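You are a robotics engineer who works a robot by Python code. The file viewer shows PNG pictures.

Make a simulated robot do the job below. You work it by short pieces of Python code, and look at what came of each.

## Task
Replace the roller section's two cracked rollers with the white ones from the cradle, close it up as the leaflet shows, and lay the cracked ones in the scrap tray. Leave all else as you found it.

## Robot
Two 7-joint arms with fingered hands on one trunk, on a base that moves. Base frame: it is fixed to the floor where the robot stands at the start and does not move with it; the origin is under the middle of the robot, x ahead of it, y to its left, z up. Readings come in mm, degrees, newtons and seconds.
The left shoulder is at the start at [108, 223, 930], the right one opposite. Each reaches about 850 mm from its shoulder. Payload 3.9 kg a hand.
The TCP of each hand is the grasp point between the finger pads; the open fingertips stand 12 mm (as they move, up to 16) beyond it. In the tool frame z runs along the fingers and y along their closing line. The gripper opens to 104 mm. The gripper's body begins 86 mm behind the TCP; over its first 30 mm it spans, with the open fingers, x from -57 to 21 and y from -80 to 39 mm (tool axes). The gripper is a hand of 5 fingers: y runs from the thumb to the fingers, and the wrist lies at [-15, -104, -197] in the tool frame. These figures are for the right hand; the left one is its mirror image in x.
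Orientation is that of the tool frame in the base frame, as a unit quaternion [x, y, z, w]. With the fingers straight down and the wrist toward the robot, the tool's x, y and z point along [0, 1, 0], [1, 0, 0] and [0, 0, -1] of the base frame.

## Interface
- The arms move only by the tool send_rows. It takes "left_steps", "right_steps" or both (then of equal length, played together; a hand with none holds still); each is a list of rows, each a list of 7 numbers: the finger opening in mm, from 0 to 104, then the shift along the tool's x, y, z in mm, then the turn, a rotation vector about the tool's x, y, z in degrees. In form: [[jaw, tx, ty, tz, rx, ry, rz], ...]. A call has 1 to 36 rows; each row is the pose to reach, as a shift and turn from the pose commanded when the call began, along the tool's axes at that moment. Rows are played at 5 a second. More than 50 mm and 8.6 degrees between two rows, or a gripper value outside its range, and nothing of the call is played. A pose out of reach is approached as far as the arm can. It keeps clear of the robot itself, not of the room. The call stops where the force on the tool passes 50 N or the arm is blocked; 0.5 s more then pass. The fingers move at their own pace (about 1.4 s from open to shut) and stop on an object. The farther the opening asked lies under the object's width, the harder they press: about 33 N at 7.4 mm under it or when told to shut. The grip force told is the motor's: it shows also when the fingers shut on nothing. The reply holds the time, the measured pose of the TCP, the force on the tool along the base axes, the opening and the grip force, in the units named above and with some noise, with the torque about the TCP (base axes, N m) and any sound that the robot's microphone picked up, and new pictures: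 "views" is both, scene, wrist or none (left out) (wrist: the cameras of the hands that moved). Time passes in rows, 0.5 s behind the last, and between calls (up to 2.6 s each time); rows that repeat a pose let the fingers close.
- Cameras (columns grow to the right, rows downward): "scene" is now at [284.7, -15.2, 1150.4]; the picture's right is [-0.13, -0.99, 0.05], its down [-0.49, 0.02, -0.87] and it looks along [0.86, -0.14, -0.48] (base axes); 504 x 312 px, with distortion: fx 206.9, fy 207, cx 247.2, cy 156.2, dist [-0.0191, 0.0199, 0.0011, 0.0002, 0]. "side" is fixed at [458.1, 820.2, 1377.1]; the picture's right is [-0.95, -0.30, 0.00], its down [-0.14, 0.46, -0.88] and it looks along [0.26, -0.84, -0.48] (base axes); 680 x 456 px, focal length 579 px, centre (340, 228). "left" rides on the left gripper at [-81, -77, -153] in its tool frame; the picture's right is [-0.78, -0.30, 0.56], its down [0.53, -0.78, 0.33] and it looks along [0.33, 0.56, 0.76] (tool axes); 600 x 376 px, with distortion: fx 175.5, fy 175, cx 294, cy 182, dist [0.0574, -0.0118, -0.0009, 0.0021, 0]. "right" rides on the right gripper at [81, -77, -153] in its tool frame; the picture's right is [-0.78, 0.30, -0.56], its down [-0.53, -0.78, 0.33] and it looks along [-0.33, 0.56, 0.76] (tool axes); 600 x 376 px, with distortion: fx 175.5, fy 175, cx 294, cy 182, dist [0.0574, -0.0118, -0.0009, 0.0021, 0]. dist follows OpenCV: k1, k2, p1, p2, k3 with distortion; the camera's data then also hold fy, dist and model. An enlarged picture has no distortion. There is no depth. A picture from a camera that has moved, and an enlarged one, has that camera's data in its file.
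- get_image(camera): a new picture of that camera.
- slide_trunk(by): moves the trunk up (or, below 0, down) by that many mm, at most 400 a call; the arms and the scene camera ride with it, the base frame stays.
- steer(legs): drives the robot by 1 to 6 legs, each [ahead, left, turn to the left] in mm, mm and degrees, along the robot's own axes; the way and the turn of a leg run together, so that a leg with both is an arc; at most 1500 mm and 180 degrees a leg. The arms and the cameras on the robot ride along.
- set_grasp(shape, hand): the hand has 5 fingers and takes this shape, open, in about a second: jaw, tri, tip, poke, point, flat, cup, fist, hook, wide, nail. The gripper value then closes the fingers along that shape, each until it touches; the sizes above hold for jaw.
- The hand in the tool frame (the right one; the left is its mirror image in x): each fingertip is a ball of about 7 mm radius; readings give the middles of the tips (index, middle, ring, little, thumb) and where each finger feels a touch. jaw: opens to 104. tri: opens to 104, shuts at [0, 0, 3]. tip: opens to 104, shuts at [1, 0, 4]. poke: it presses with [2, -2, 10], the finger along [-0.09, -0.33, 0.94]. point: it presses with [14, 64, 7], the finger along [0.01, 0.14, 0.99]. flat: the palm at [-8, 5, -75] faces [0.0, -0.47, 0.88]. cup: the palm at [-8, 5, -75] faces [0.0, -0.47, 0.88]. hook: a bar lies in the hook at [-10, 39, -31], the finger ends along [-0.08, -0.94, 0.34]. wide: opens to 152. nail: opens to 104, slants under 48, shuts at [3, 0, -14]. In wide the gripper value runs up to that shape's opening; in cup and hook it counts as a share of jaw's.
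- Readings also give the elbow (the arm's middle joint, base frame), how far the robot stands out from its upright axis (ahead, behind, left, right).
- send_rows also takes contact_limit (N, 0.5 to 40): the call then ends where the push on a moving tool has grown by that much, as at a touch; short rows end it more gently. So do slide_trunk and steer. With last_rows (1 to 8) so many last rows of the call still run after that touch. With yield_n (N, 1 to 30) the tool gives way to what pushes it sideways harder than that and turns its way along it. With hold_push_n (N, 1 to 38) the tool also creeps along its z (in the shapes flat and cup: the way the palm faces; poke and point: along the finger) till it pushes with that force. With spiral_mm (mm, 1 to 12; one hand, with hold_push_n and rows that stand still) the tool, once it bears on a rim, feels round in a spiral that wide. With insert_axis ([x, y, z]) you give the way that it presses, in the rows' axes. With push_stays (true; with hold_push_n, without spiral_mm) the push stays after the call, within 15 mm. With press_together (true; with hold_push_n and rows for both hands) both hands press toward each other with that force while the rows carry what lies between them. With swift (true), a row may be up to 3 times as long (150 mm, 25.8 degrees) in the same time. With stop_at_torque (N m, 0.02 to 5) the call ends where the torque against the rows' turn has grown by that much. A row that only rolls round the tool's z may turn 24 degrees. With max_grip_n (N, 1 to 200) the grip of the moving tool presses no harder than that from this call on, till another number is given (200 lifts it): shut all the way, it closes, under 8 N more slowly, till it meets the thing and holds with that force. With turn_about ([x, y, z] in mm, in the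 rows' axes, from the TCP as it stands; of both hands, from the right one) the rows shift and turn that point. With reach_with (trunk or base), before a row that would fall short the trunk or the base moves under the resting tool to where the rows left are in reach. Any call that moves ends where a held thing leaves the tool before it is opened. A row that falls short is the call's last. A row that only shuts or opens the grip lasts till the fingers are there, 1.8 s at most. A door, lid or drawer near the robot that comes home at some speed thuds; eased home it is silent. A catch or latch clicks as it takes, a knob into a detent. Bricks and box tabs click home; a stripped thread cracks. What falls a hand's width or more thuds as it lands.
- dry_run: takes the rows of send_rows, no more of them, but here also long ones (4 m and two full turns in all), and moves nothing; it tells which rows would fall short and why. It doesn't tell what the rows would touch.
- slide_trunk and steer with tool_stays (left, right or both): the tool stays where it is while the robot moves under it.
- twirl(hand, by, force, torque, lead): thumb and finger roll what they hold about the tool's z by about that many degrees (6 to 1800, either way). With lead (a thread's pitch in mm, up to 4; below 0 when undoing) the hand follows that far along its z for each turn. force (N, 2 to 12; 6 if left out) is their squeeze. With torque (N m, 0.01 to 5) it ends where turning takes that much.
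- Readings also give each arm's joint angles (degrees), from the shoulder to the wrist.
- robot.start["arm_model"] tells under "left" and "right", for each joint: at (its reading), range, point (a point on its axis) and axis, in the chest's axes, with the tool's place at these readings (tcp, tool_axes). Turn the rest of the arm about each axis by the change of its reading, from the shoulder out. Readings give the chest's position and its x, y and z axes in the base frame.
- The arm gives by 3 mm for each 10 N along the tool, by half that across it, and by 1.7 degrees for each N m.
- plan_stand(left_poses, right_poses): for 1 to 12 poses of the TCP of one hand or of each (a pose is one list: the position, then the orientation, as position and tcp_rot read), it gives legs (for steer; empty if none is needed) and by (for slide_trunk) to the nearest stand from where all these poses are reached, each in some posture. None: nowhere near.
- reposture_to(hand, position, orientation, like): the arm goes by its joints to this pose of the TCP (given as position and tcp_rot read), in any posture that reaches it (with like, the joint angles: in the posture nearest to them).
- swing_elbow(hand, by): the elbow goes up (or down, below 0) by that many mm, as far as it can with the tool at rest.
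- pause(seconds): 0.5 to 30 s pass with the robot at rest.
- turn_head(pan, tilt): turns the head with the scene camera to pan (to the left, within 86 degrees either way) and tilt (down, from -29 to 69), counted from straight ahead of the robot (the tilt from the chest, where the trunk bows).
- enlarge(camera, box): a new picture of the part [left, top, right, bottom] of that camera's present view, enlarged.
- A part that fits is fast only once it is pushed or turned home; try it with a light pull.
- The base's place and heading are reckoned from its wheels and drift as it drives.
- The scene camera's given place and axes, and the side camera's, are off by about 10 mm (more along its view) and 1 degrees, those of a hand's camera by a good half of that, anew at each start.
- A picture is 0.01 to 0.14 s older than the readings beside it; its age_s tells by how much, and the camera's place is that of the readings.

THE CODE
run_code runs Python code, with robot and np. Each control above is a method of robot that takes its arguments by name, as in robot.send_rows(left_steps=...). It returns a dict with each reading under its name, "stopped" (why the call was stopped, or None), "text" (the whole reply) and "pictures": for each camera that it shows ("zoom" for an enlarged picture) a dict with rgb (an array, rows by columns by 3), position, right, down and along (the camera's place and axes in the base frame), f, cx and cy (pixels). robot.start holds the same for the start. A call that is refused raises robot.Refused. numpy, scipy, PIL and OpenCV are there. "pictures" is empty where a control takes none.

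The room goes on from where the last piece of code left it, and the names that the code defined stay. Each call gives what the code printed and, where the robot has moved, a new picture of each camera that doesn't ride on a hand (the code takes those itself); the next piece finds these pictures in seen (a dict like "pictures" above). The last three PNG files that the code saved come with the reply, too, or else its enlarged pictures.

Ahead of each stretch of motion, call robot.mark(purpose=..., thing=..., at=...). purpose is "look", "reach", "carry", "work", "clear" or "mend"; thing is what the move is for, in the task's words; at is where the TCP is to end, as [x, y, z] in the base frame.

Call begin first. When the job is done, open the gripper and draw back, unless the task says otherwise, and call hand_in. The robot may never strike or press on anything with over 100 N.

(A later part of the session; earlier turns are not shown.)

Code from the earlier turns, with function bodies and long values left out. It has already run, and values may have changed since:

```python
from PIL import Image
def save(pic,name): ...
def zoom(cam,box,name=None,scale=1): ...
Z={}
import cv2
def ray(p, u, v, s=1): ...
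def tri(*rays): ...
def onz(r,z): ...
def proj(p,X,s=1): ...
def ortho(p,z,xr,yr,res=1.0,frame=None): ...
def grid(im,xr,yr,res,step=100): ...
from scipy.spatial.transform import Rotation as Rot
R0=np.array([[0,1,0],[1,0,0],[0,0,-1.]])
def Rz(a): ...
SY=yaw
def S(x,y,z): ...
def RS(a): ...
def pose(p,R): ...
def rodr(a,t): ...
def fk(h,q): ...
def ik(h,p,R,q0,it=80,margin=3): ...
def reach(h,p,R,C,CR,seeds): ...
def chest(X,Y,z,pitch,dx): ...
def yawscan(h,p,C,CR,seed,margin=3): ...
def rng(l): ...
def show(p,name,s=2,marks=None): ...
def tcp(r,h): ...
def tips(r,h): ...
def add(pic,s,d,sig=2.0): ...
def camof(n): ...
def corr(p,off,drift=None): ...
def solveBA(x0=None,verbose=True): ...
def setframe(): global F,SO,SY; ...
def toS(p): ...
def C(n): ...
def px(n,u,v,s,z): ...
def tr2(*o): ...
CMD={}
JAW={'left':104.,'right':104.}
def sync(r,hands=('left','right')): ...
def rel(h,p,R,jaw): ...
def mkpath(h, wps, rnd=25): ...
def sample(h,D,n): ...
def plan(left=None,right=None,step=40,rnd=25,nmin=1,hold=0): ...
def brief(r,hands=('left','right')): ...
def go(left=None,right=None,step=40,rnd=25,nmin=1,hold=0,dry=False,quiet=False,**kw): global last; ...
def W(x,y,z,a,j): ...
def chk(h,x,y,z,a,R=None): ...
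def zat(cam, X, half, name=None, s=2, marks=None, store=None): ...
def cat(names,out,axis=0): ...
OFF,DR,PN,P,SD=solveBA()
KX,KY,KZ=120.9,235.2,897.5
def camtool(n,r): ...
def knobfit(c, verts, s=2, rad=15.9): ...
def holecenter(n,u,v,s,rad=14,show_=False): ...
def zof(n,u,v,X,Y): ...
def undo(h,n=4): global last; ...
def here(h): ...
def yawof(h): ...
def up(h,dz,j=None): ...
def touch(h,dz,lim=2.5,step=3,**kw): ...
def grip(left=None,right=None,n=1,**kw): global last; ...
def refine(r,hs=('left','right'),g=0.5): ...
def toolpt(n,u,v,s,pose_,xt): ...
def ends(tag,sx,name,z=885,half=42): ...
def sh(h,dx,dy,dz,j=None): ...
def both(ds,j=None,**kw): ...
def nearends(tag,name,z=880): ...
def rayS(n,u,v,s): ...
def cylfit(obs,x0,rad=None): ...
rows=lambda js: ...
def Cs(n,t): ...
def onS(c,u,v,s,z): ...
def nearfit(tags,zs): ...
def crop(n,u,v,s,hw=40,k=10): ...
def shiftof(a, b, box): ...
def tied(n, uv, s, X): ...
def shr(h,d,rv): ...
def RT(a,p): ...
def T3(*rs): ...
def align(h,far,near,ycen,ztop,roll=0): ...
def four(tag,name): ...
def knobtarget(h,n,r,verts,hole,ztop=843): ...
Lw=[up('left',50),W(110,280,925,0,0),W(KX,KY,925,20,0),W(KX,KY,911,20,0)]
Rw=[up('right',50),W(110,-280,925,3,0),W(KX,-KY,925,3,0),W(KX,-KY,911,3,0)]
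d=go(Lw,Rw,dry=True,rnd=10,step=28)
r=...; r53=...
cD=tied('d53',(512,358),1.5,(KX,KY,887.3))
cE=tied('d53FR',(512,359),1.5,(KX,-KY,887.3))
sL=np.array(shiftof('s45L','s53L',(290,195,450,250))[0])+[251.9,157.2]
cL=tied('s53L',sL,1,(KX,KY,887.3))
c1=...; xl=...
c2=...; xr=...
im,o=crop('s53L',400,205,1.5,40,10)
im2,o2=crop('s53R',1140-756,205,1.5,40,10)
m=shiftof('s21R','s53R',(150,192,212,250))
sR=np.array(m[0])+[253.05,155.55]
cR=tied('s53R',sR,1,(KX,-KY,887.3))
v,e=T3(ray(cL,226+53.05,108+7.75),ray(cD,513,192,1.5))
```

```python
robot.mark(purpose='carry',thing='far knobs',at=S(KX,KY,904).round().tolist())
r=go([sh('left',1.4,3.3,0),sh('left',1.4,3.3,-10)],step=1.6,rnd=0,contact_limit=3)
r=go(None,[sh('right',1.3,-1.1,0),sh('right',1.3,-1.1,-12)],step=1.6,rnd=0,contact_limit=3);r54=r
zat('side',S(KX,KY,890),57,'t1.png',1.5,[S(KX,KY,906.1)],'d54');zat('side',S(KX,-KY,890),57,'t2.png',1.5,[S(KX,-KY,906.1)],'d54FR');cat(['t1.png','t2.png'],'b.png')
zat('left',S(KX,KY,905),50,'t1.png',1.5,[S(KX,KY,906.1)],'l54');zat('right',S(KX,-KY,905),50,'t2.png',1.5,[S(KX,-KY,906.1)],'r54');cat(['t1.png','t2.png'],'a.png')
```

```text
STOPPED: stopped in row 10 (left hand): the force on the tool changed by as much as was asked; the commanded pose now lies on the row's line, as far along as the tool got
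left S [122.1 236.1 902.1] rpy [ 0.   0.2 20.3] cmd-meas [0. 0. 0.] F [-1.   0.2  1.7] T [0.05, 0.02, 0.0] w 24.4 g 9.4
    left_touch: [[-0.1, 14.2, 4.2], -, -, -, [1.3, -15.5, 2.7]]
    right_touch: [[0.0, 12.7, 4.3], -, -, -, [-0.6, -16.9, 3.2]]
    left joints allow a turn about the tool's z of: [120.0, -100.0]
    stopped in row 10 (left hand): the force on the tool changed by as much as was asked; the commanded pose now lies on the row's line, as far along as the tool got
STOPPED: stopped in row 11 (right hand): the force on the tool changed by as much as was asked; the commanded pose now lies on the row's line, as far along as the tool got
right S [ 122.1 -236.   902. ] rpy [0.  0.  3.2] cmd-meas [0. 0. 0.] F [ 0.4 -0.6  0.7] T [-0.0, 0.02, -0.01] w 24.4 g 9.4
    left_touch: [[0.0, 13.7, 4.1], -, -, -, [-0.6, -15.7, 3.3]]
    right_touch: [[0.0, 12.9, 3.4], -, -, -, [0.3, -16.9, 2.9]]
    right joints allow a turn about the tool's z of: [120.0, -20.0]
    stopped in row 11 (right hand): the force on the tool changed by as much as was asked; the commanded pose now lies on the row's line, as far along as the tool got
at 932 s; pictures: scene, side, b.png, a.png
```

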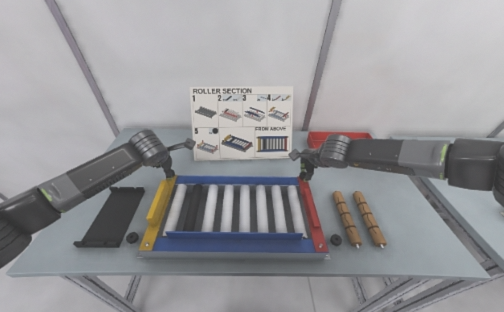

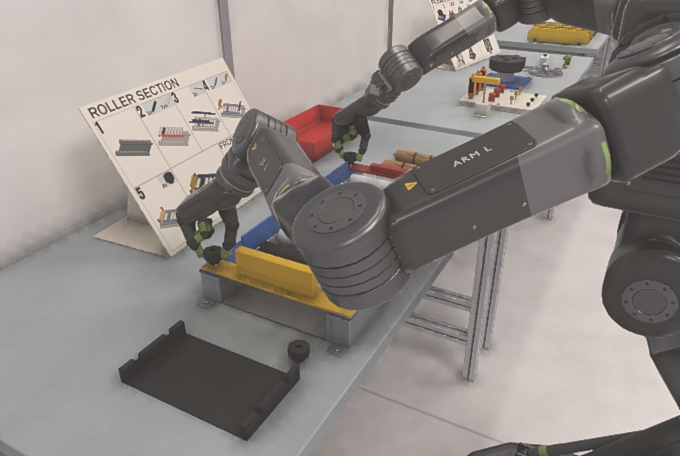

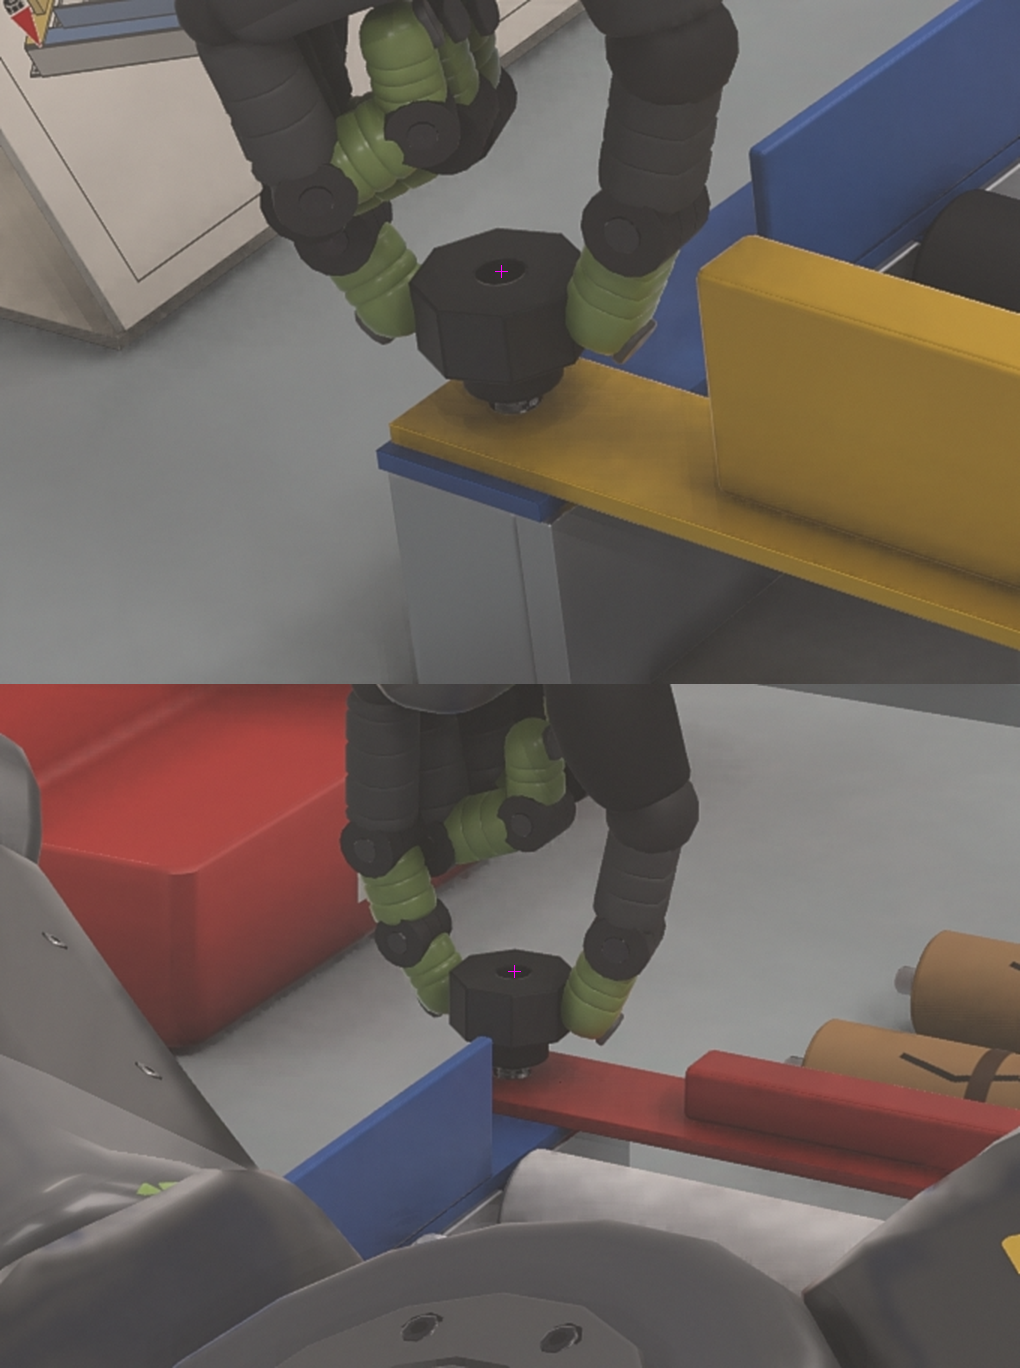

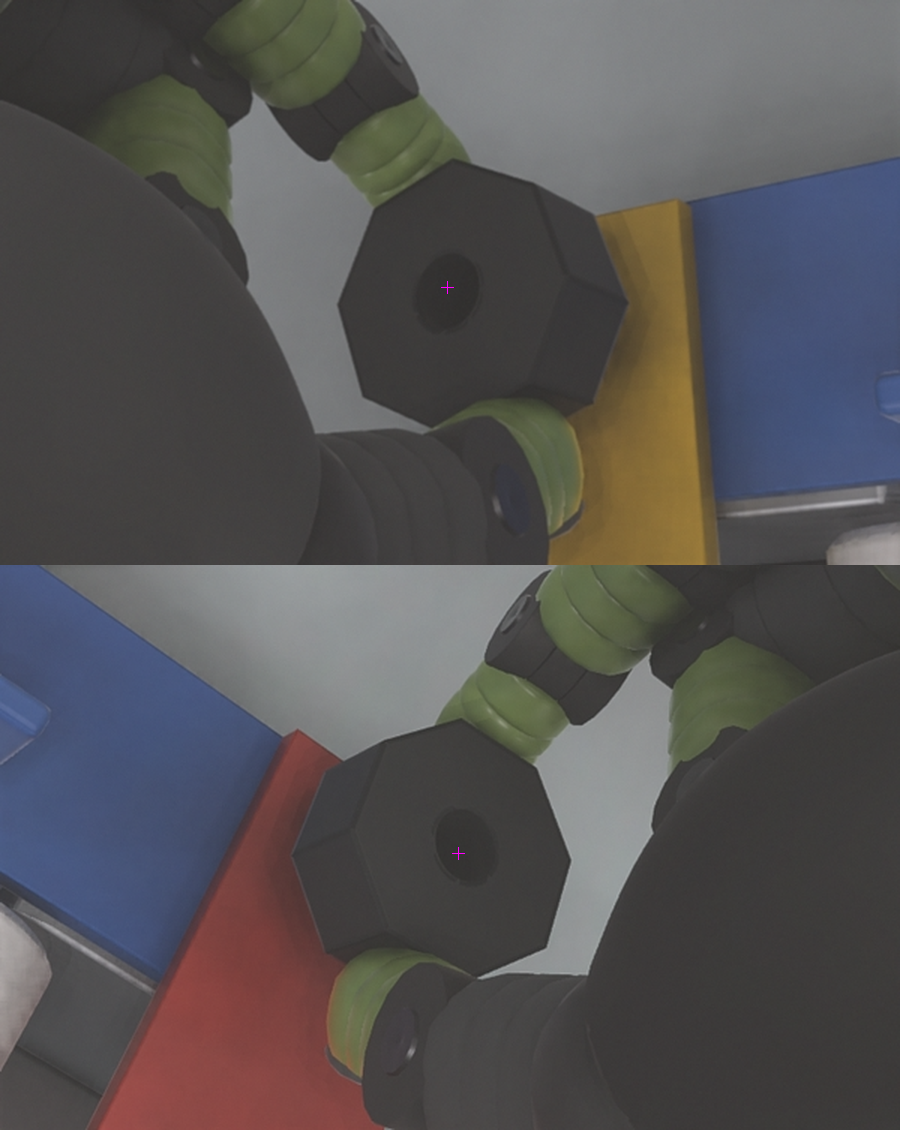

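```python
robot.mark(purpose='work',thing='far left knob',at=S(KX,KY,897).round().tolist())
r=robot.twirl(hand='left',by=1800,lead=1.25,torque=0.25);last=r;brief(r,['left']);print(r['t'])
zat('side',S(KX,KY,890),57,'b.png',1.5,[S(KX,KY,901.1)],'d55');zat('left',S(KX,KY,902),50,'a.png',2,[S(KX,KY,901.1)],'l55');r55=r
```

```text
left S [121.1 237.2 898.1] rpy [ 0.   0.2 20.1] cmd-meas [ 1. -1.  4.] F [-0.8  0.  -0.8] T [-0.02, -0.0, 0.0] w 31.2 g 0.1
    right_touch: [[0.1, 13.3, 3.8], -, -, -, [1.7, -17.4, 3.6]]
    fingers rolled: 1100.0
    strokes: 30
991.6
at 992 s; pictures: scene, side, b.png, a.png
```

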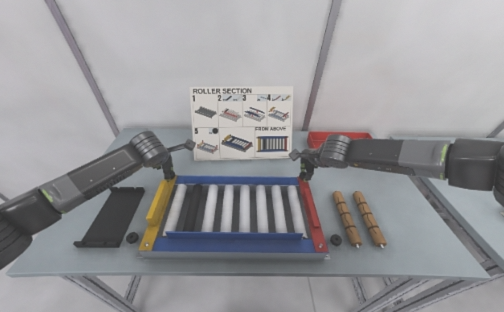

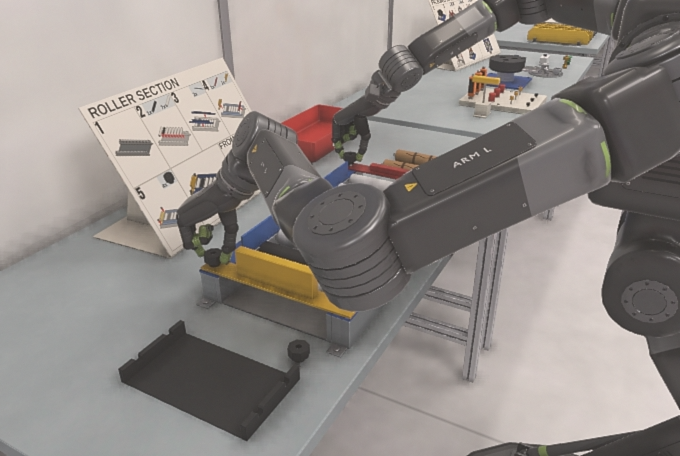

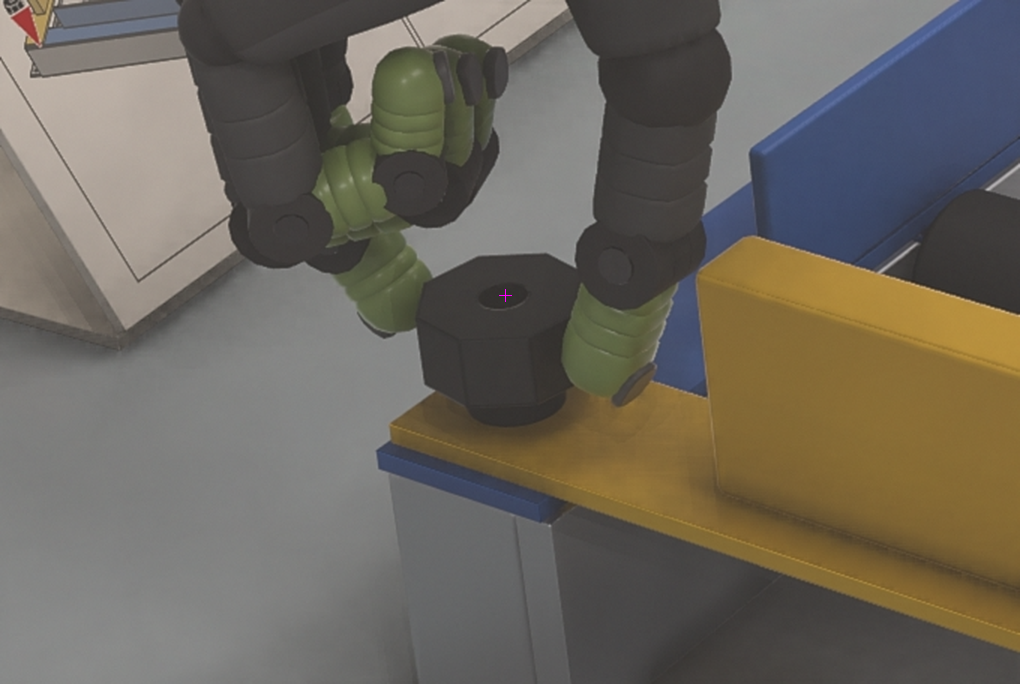

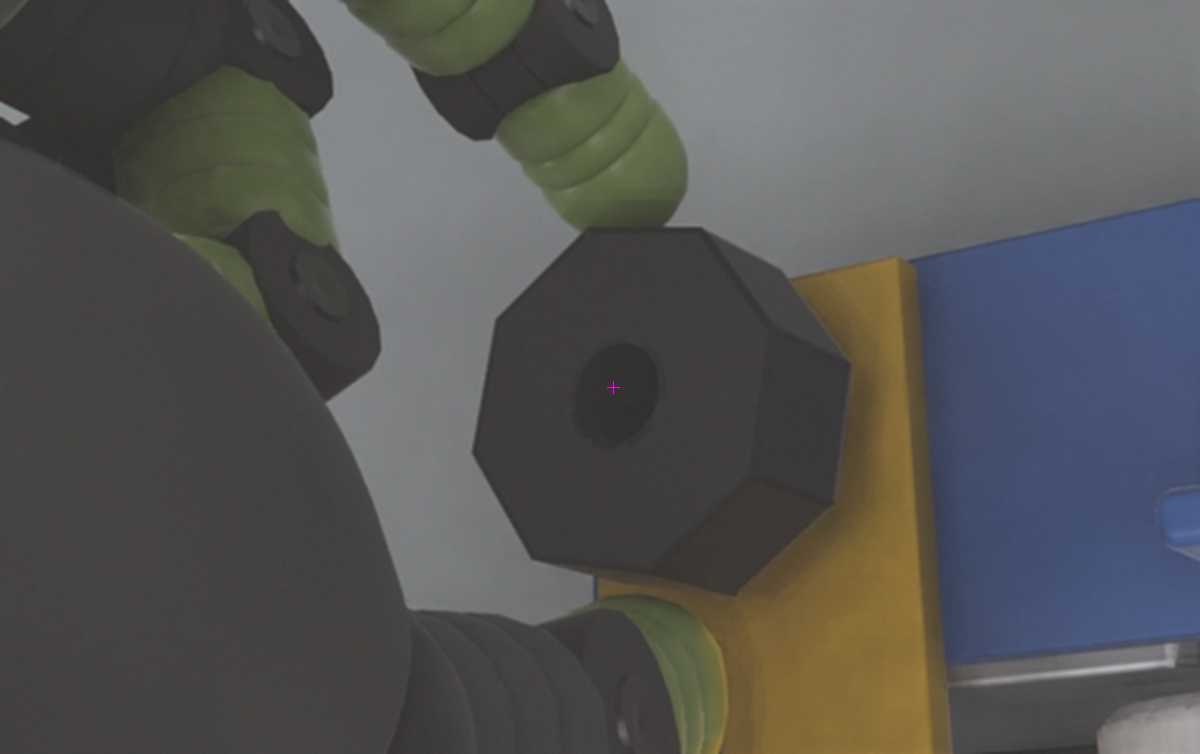

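```python
robot.mark(purpose="work", thing="far-left knob", at=list(map(float,S(121,237,898))))
r=robot.twirl(hand='left', by=360, lead=1.25, torque=0.25)
print(r['text'])
last=r
```

```text
t: 1042.0
left_position: [882.7, 137.3, 901.5]
left_tcp_rot: [0.286, 0.958, 0.003, -0.011]
left_wrist_force: [0.1, -0.2, -0.1]
left_mean force: [-0.37, -0.11, 0.13]
left_wrist_torque: [0.0, -0.01, -0.02]
left_grip_width: 33.8
left_grasp_force: 0.0
left_shape: tip
left_fingertips: [[0.5, 24.9, 3.6], [9.4, -5.0, -47.4], [25.6, -6.6, -56.2], [36.1, -8.3, -61.6], [-0.2, -25.6, 2.8]]
left_joint angles: [57.5, 20.3, -52.5, 69.9, 15.0, -106.7, 95.0]
left_elbow: [598.0, 268.0, 1065.1]
right_position: [793.0, -327.9, 902.1]
right_tcp_rot: [0.755, 0.656, 0.001, 0.0]
right_wrist_force: [0.2, -0.2, 1.5]
right_mean force: [0.38, -0.17, 0.92]
right_wrist_torque: [-0.02, 0.0, -0.04]
right_grip_width: 21.8
right_grasp_force: 9.3
right_shape: tip
right_fingertips: [[-0.1, 16.9, 3.6], [-8.8, -2.2, -59.1], [-26.6, -4.6, -65.5], [-37.0, -4.7, -71.4], [0.8, -21.8, 3.2]]
right_touch: [[-0.1, 13.1, 4.2], -, -, -, [0.1, -16.7, 2.6]]
right_joint angles: [95.0, 39.7, -120.0, 86.4, -122.6, 40.1, -114.2]
right_elbow: [449.9, -458.4, 1235.7]
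trunk travel left (down, up): [-339.0, 52.0]
robot x, y, heading: [259.2, 3.8, -11.0]
stands out: [633.0, 341.0, 402.0, 499.0]
chest position: [235.5, 10.7, 1225.3]
chest axes: [[0.9805, -0.1962, -0.0133], [0.1962, 0.9806, 0.0004], [0.013, -0.003, 0.9999]]
head pan, tilt: [-0.1, 41.9]
fingers rolled: 281.0
strokes: 10
stopped: the twist at the wrist rose to the torque asked for
at 1042 s; pictures: scene, side
```

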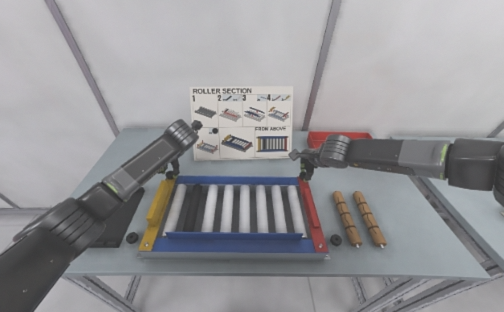

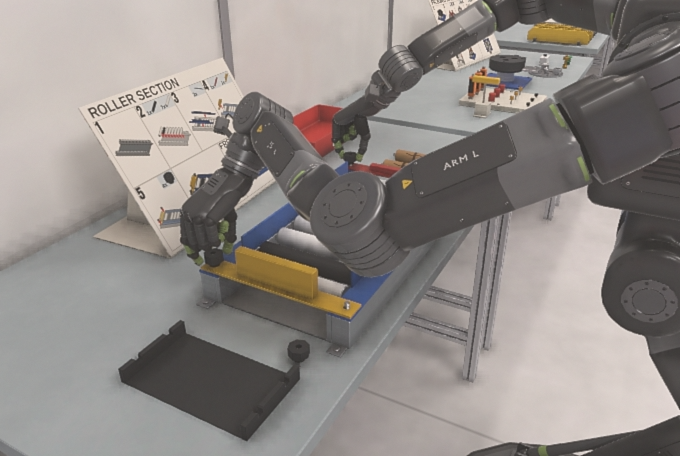

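```python
sync(last,['left']);brief(last,['left'])
robot.mark(purpose="work", thing="far-right knob", at=list(map(float,S(122,-236,897))))
r=robot.twirl(hand='right', by=1800, lead=1.25, torque=0.25);last=r
sync(r,['right']);brief(r)
zat('side',S(KX,KY,890),40,'a.png',1.5,[S(KX,KY,901.1),S(KX,KY,878.2)],'dA')
zat('side',S(KX,-KY,890),30,'b.png',1.5,[S(KX,-KY,901.1),S(KX,-KY,878.2)],'dB')
cat(['a.png','b.png'],'c.png',1)
```

```text
STOPPED: the twist at the wrist rose to the torque asked for
left S [119.9 237.9 901.5] rpy [ 1.3  0.  67.9] cmd-meas [0. 0. 0.] F [ 0.1 -0.2 -0.1] T [0.0, -0.01, -0.02] w 33.8 g 0.0
    left_mean force: [-0.37, -0.11, 0.13]
    right_mean force: [0.38, -0.17, 0.92]
    right_touch: [[-0.1, 13.1, 4.2], -, -, -, [0.1, -16.7, 2.6]]
    fingers rolled: 281.0
    strokes: 10
STOPPED: the twist at the wrist rose to the torque asked for
left S [119.9 237.9 901.3] rpy [ 1.3  0.  67.9] cmd-meas [0.  0.  0.2] F [ 0.3  0.2 -0.4] T [-0.0, 0.01, 0.01] w 34.1 g 0.0
right S [ 120.5 -238.6  896.2] rpy [  0.3   0.3 -67.8] cmd-meas [0. 0. 0.] F [-1.  -0.3 -1.1] T [0.01, 0.01, 0.03] w 36.0 g 0.1
    left_mean force: [0.02, -0.13, 0.04]
    right_mean force: [0.2, -0.21, 0.12]
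    fingers rolled: 1235.0
    strokes: 30
at 1118 s; pictures: scene, side
```

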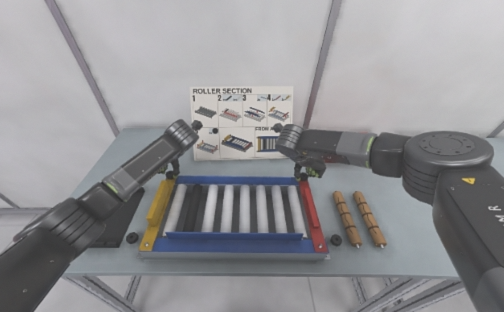

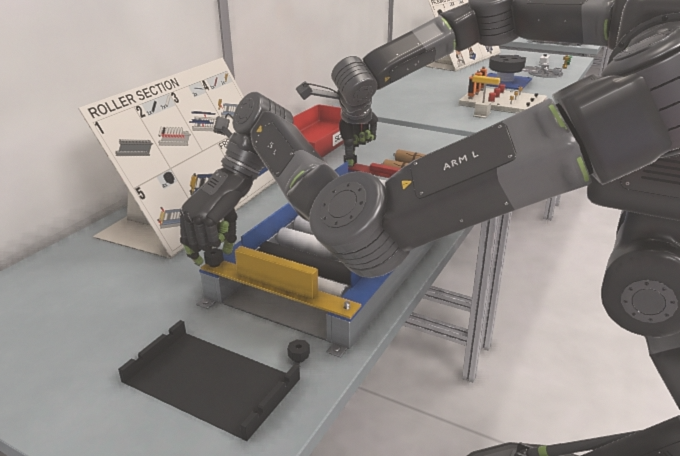

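```python
import os;print(os.getcwd(),os.path.abspath('c.png'))
zat('side',S(KX,KY,890),40,'a.png',1.5,[S(KX,KY,901.1),S(KX,KY,878.2)],'dA')
zat('side',S(KX,-KY,890),30,'b.png',1.5,[S(KX,-KY,901.1),S(KX,-KY,878.2)],'dB')
ends('k',1,'c.png')
```

```text
/workdir/runs/start0 /workdir/runs/start0/c.png
at 1118 s; pictures: a.png, b.png, c.png
```

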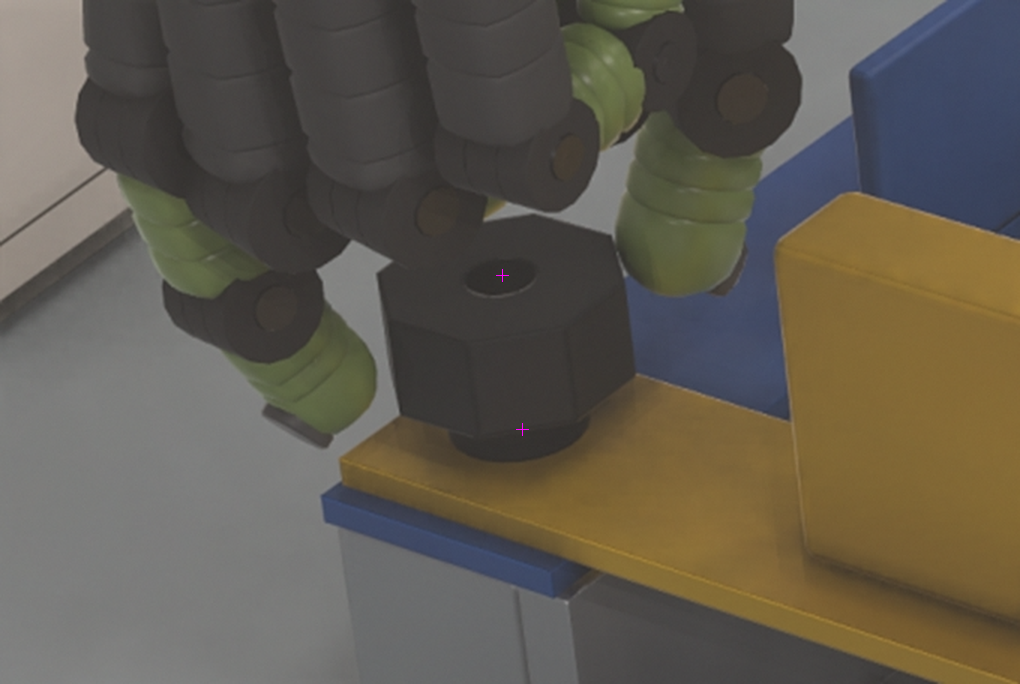

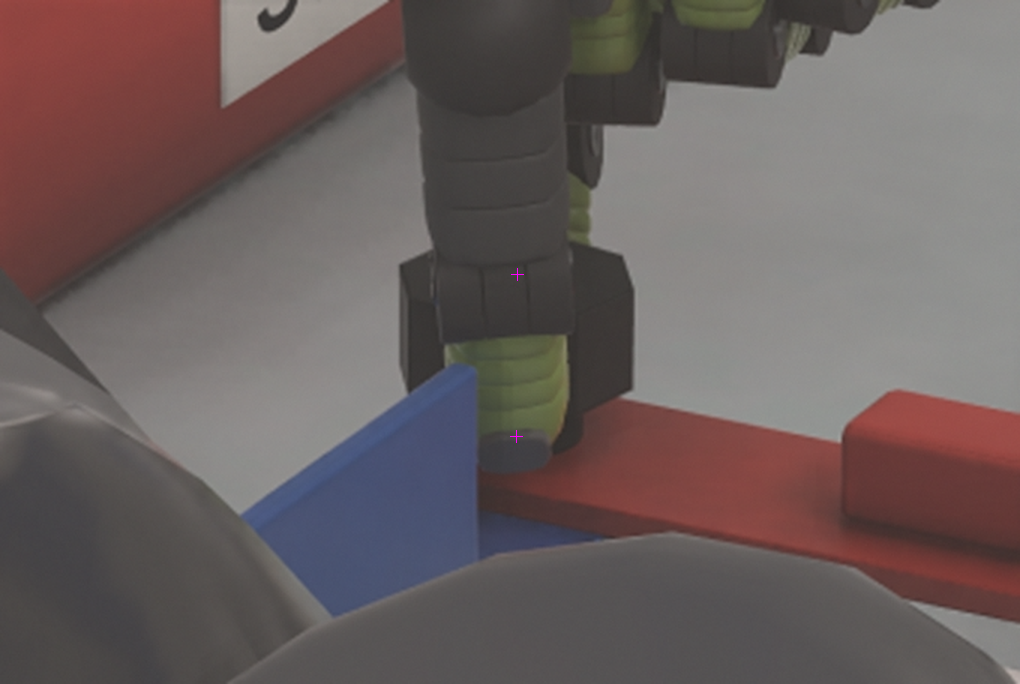

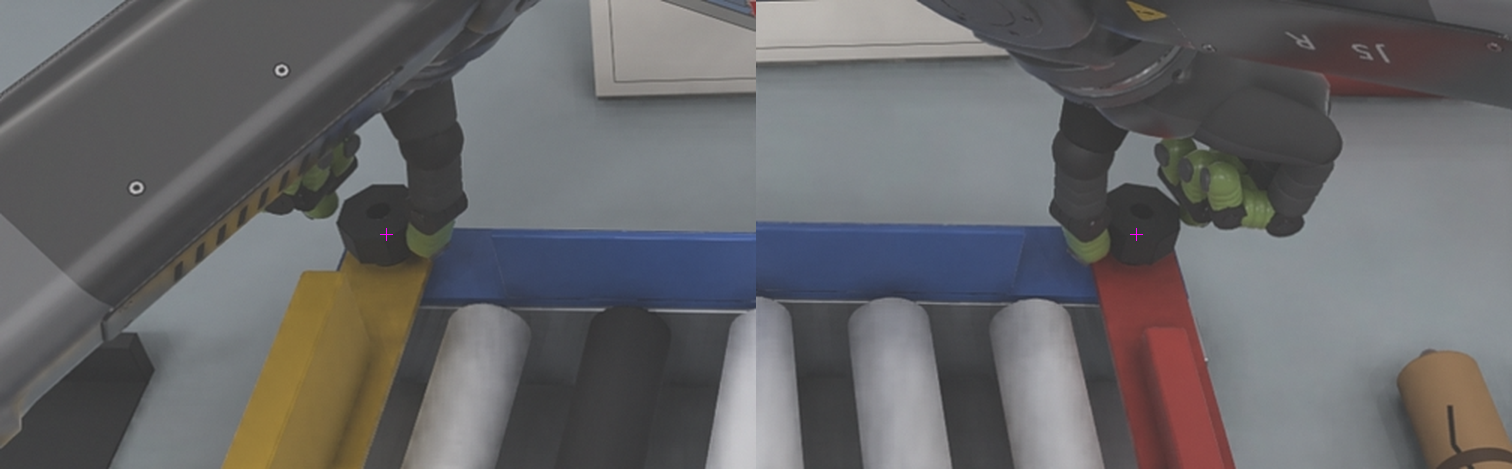

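```python
for k,z in Z.items():
    if k[0]=='d':
        zc=corr(z,OFF['side'],DR);Hh,Ww=z['rgb'].shape[:2]
        o=[]
        for nm,P in(('FR',S(KX,-KY,890)),('FL',S(KX,KY,890))):
            u,v=proj(zc,P)
            if 0<u<Ww and 0<v<Hh:o.append(nm)
        if o: print(k,round(z['f']),o)
```

```text
dY 2031 ['FL']
dR 2625 ['FR']
d0 579 ['FR', 'FL']
d17 3430 ['FL']
d21 3430 ['FL']
d22 3454 ['FL']
d23 2445 ['FL']
d27 2445 ['FL']
d28 2809 ['FL']
d42 3454 ['FL']
d43 3454 ['FL']
d44 3430 ['FL']
d45 1712 ['FL']
d47 1712 ['FL']
d48 3454 ['FL']
d48FR 3454 ['FR']
d49 3454 ['FL']
d49FR 3454 ['FR']
d53 3454 ['FL']
d53FR 3454 ['FR']
d54 3454 ['FL']
d54FR 3454 ['FR']
d55 3454 ['FL']
dA 4890 ['FL']
dB 6563 ['FR']
at 1118 s; pictures: none, as the robot has not moved
```

```python
def warp(src,dst):
    K=lambda p:np.array([[p['f'],0,p['cx']],[0,p['f'],p['cy']],[0,0,1]])
    Rm=lambda p:np.array([p['right'],p['down'],p['along']])
    Hm=K(dst)@Rm(dst)@Rm(src).T@np.linalg.inv(K(src))
    return cv2.warpPerspective(src['rgb'],Hm,dst['rgb'].shape[1::-1],flags=cv2.INTER_CUBIC)
g=lambda im:(255*(im/255.)**0.6).astype(np.uint8)
a=np.concatenate([g(warp(Z['dR'],Z['dB']))[110:380,200:500],g(Z['dB']['rgb'])[110:380,200:500]],1)
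b=np.concatenate([g(warp(Z['dY'],Z['dA']))[110:380,200:500],g(Z['dA']['rgb'])[110:380,200:500]],1)
Image.fromarray(np.concatenate([a,b],0)).resize((1200,1080),Image.LANCZOS).save('c.png')
```

```text
at 1118 s; pictures: c.png
```

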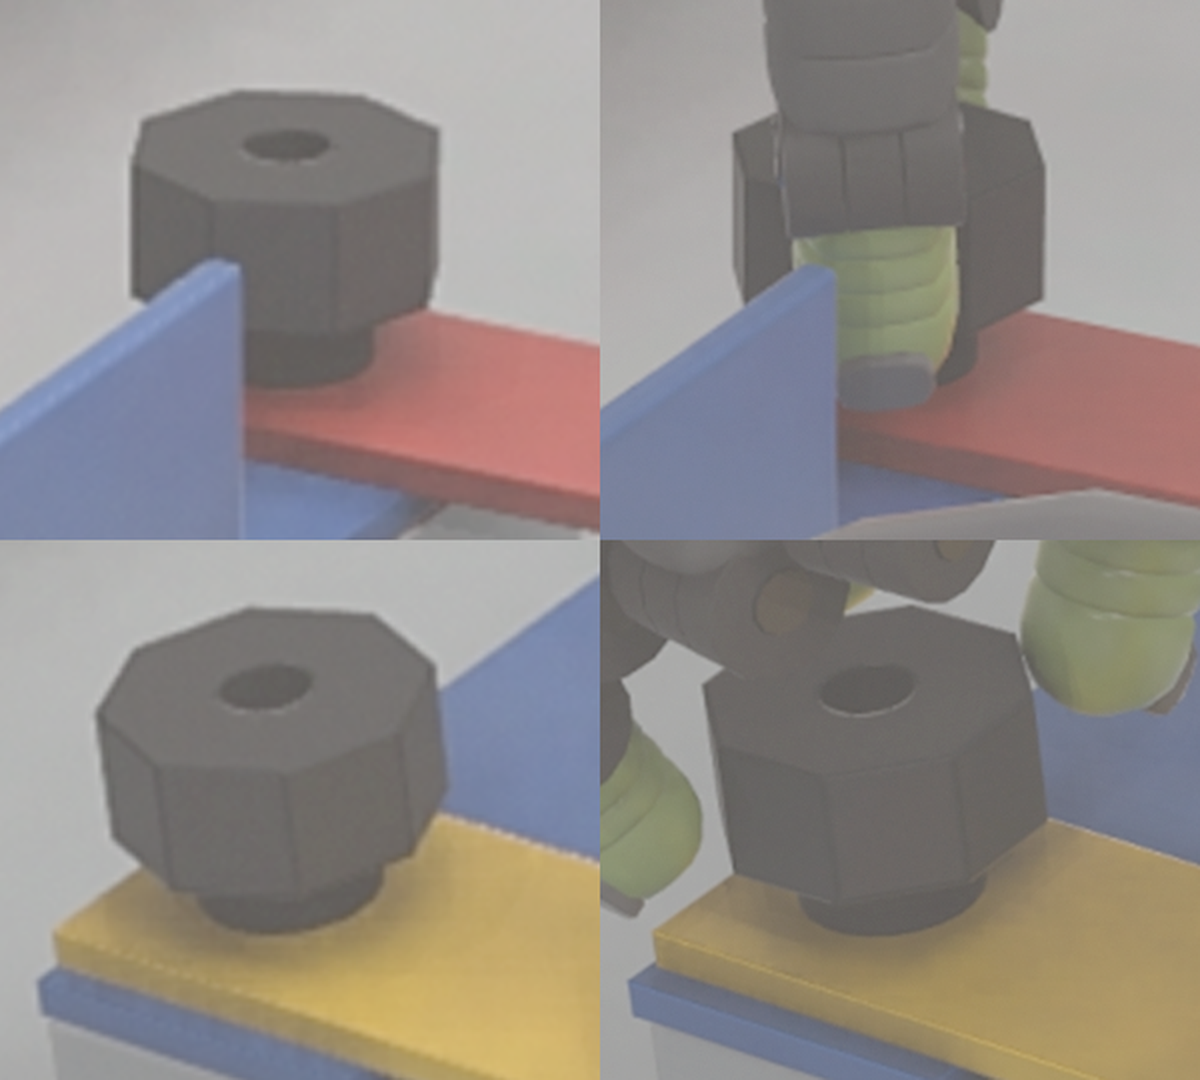

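```python
JAW['left']=34;JAW['right']=36
Lw=[up('left',34,42),W(50,290,945,40,42),W(-80,304,915,-22.5,42),W(-80,304,872,-22.5,42)]
Rw=[up('right',38,42),W(50,-290,945,-40,42),W(-81,-304,915,22.8,42),W(-81,-304,872,22.8,42)]
d=go(Lw,Rw,dry=True)
```

```text
17 rows: every row is in reach
left fingertips at the last pose, as now bent (base frame): [[720.0, 227.0, 867.0], [701.0, 250.0, 918.0], [707.0, 265.0, 926.0], [712.0, 275.0, 933.0], [677.0, 255.0, 868.0]]
right fingertips at the last pose, as now bent (base frame): [[604.0, -350.0, 867.0], [579.0, -363.0, 919.0], [579.0, -381.0, 927.0], [580.0, -392.0, 933.0], [555.0, -360.0, 868.0]]
at 1118 s; pictures: scene, side
```

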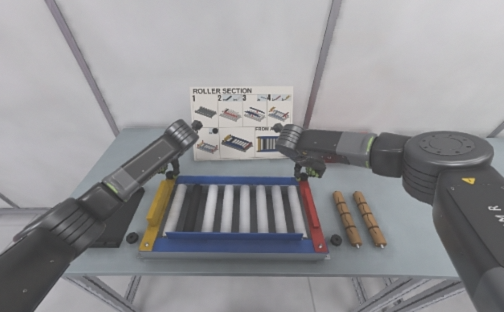

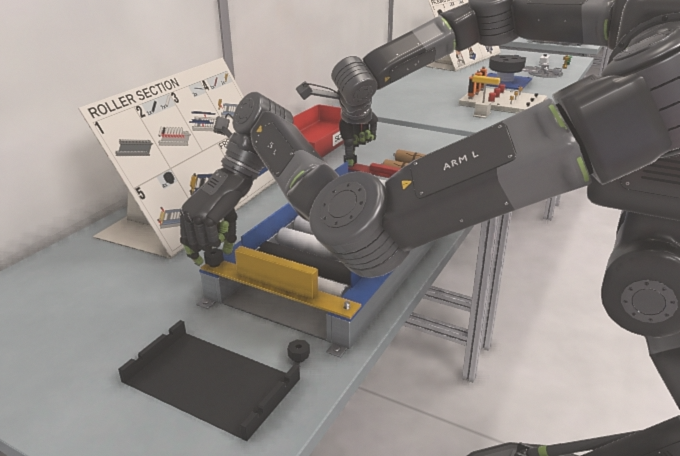

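```python
robot.mark(purpose="reach", thing="two near knobs", at=list(map(float,S(-80,304,872))))
r=go(Lw,Rw,hold=1)
for h in('left','right'):
    p=robot.get_image(camera=h)['pictures'][h];q=corr(p,OFF[h])
    u,v=proj(q,S(-80.5,304 if h=='left' else -304,838));print(h,u,v)
    z=zoom(h,[int(u-50),int(v-32),int(u+50),int(v+31)]);Z[h[0]+'n1']=z
    im=z.copy();im['rgb']=g(z['rgb']);show(im,h+'.png',2)
rn1=r
```

```text
left S [-80.6 303.5 869.9] rpy [ -0.    0.2 -22.2] cmd-meas [0.6 0.5 2.1] F [ 0.4  0.1 -0.1] T [0.0, -0.01, -0.01] w 39.3 g 0.0
right S [ -80.7 -303.3  870.6] rpy [ 0.   0.2 22.6] cmd-meas [-0.3 -0.7  1.4] F [ 0.2 -0.2 -0.4] T [0.01, -0.01, 0.02] w 41.3 g 0.1
    left joints allow a turn about the tool's z of: [200.0, -140.0]
    right joints allow a turn about the tool's z of: [340.0, -10.0]
left 308.3919645655585 216.23389397660992
right 280.46762222200084 213.50377194321038
at 1122 s; pictures: scene, side, left.png, right.png
```

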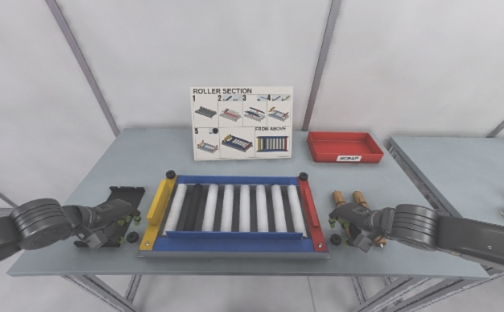

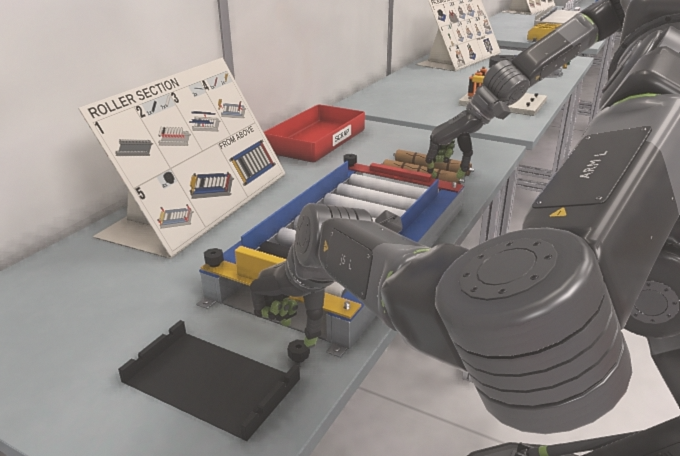

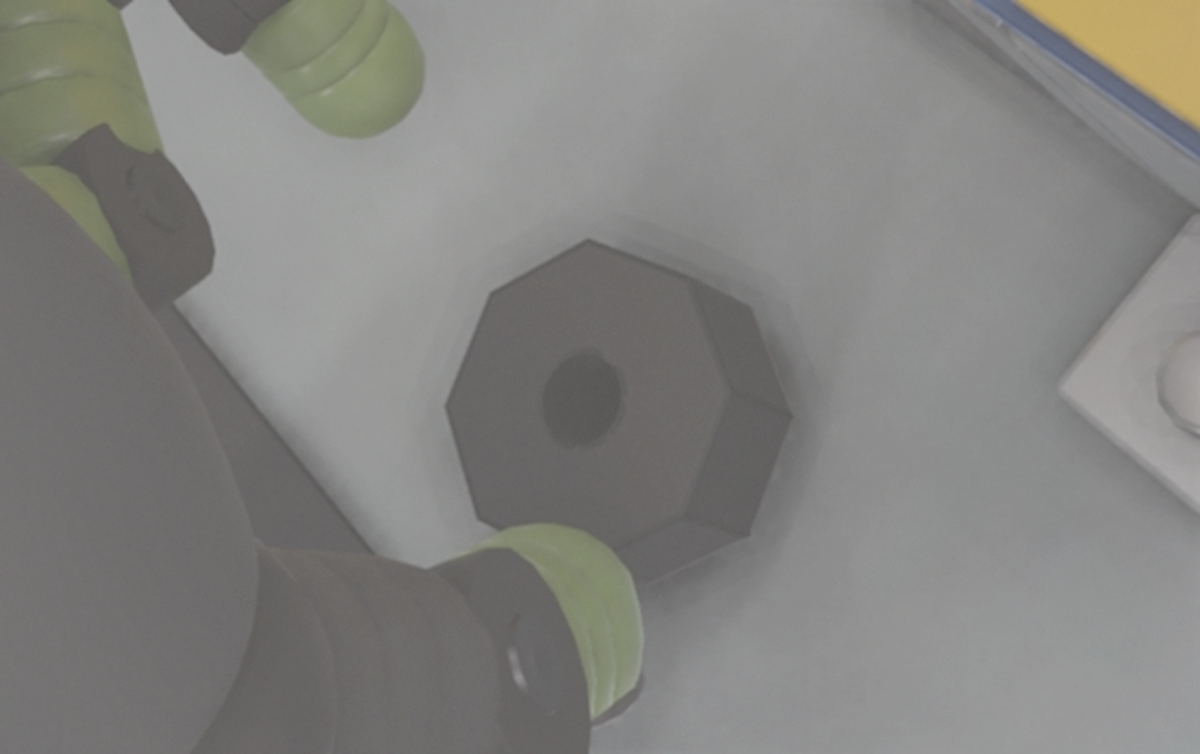

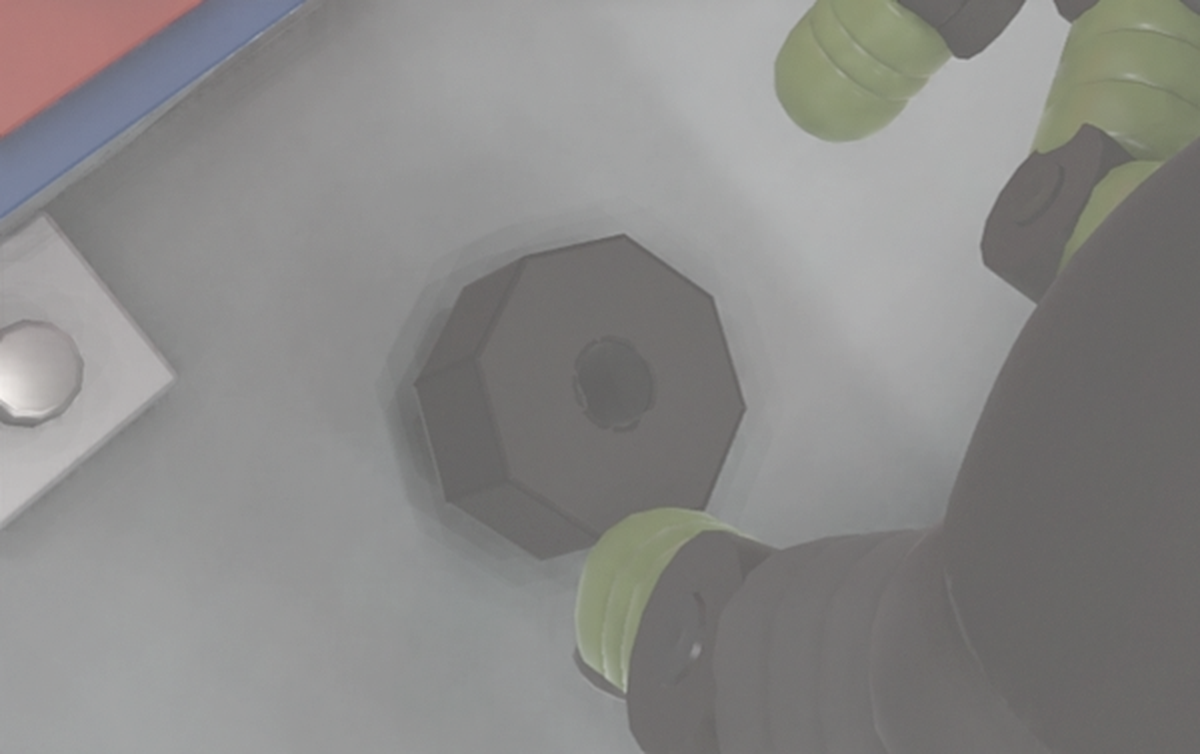

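```python
refine(rn1,g=0.5)
TL=knobtarget('left','ln1',rn1,[(589,239),(689,279),(728,394),(684,516),None,(478,520),(446,407),(489,293)],(583,399))
TR=knobtarget('right','rn1',rn1,[(624,234),(713,295),(745,408),(706,510),None,(508,479),(476,359),(525,257)],(613,384))
for T in(TL,TR): print(toS(T[0]),Rot.from_matrix(Rz(SY).T@T[1]@R0.T).as_euler('xyz',degrees=True))
```

```text
left fit [  1.1  -2.3  26.  115.7] 9 by height 27.424999999999955 [ 1.2 -2.  26.7] turn 3.2
right fit [ 1.7 -2.  25.3 70.9] 5 by height 27.950000000000045 [ 1.4 -1.6 26.6] turn 3.4
[-81.7 305.7 840.5] [ -0.    0.1 -25.6]
[ -82.9 -303.   841. ] [ 0.   0.1 19.4]
at 1122 s; pictures: none, as the robot has not moved
```

```python
Lw=[W(-81.7,305.7,858,-25.6,42),W(-81.7,305.7,840,-25.6,42)]
Rw=[W(-82.9,-303,858,19.4,42),W(-82.9,-303,840.2,19.4,42)]
robot.mark(purpose="reach", thing="two near knobs", at=list(map(float,S(-81.7,305.7,840))))
r=go(Lw,Rw,step=10,rnd=6,contact_limit=6)
if not r['stopped']:
    r=grip(0,0,max_grip_n=9)
    for h in('left','right'):
        p=robot.get_image(camera=h)['pictures'][h];q=corr(p,OFF[h])
        u,v=proj(q,CMD[h][0])
        z=zoom(h,[int(u-50),int(v-32),int(u+50),int(v+31)]);Z[h[0]+'n2']=z
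        im=z.copy();im['rgb']=g(z['rgb']);show(im,h+'.png',2)
    rn2=r
```

```text
left S [-79.8 305.9 840.9] rpy [ -0.1  -0.4 -25.8] cmd-meas [-1.9 -0.2 -0.9] F [0.9 0.6 0. ] T [-0.01, -0.0, -0.03] w 39.3 g 0.0
right S [ -84.  -301.6  839.1] rpy [-0.  -0.2 19.4] cmd-meas [ 1.1 -1.4  1.1] F [ 0.7 -0.7  1.1] T [-0.04, -0.01, 0.03] w 41.3 g 0.0
    left joints allow a turn about the tool's z of: [190.0, -140.0]
    right joints allow a turn about the tool's z of: [330.0, -10.0]
left S [-79.7 306.  841. ] rpy [ -0.1  -0.4 -25.8] cmd-meas [-2.  -0.3 -1. ] F [ 0.4  0.7 -1.2] T [-0.04, 0.0, 0.01] w 25.1 g 8.8
right S [ -84.1 -301.7  839.1] rpy [-0.  -0.2 19.4] cmd-meas [ 1.2 -1.3  1.1] F [-0.7  0.7  0.1] T [-0.01, -0.01, 0.02] w 26.8 g 9.1
    left_mean force: [0.05, -0.12, 0.45]
    left_touch: [[-0.6, 14.8, 4.5], -, -, -, [-0.3, -14.9, 3.7]]
    right_mean force: [-0.16, -0.04, 0.3]
    right_touch: [[0.3, 13.9, 4.2], -, -, -, [0.7, -14.8, 2.7]]
    left joints allow a turn about the tool's z of: [190.0, -140.0]
    right joints allow a turn about the tool's z of: [330.0, -10.0]
at 1126 s; pictures: scene, side, left.png, right.png
```

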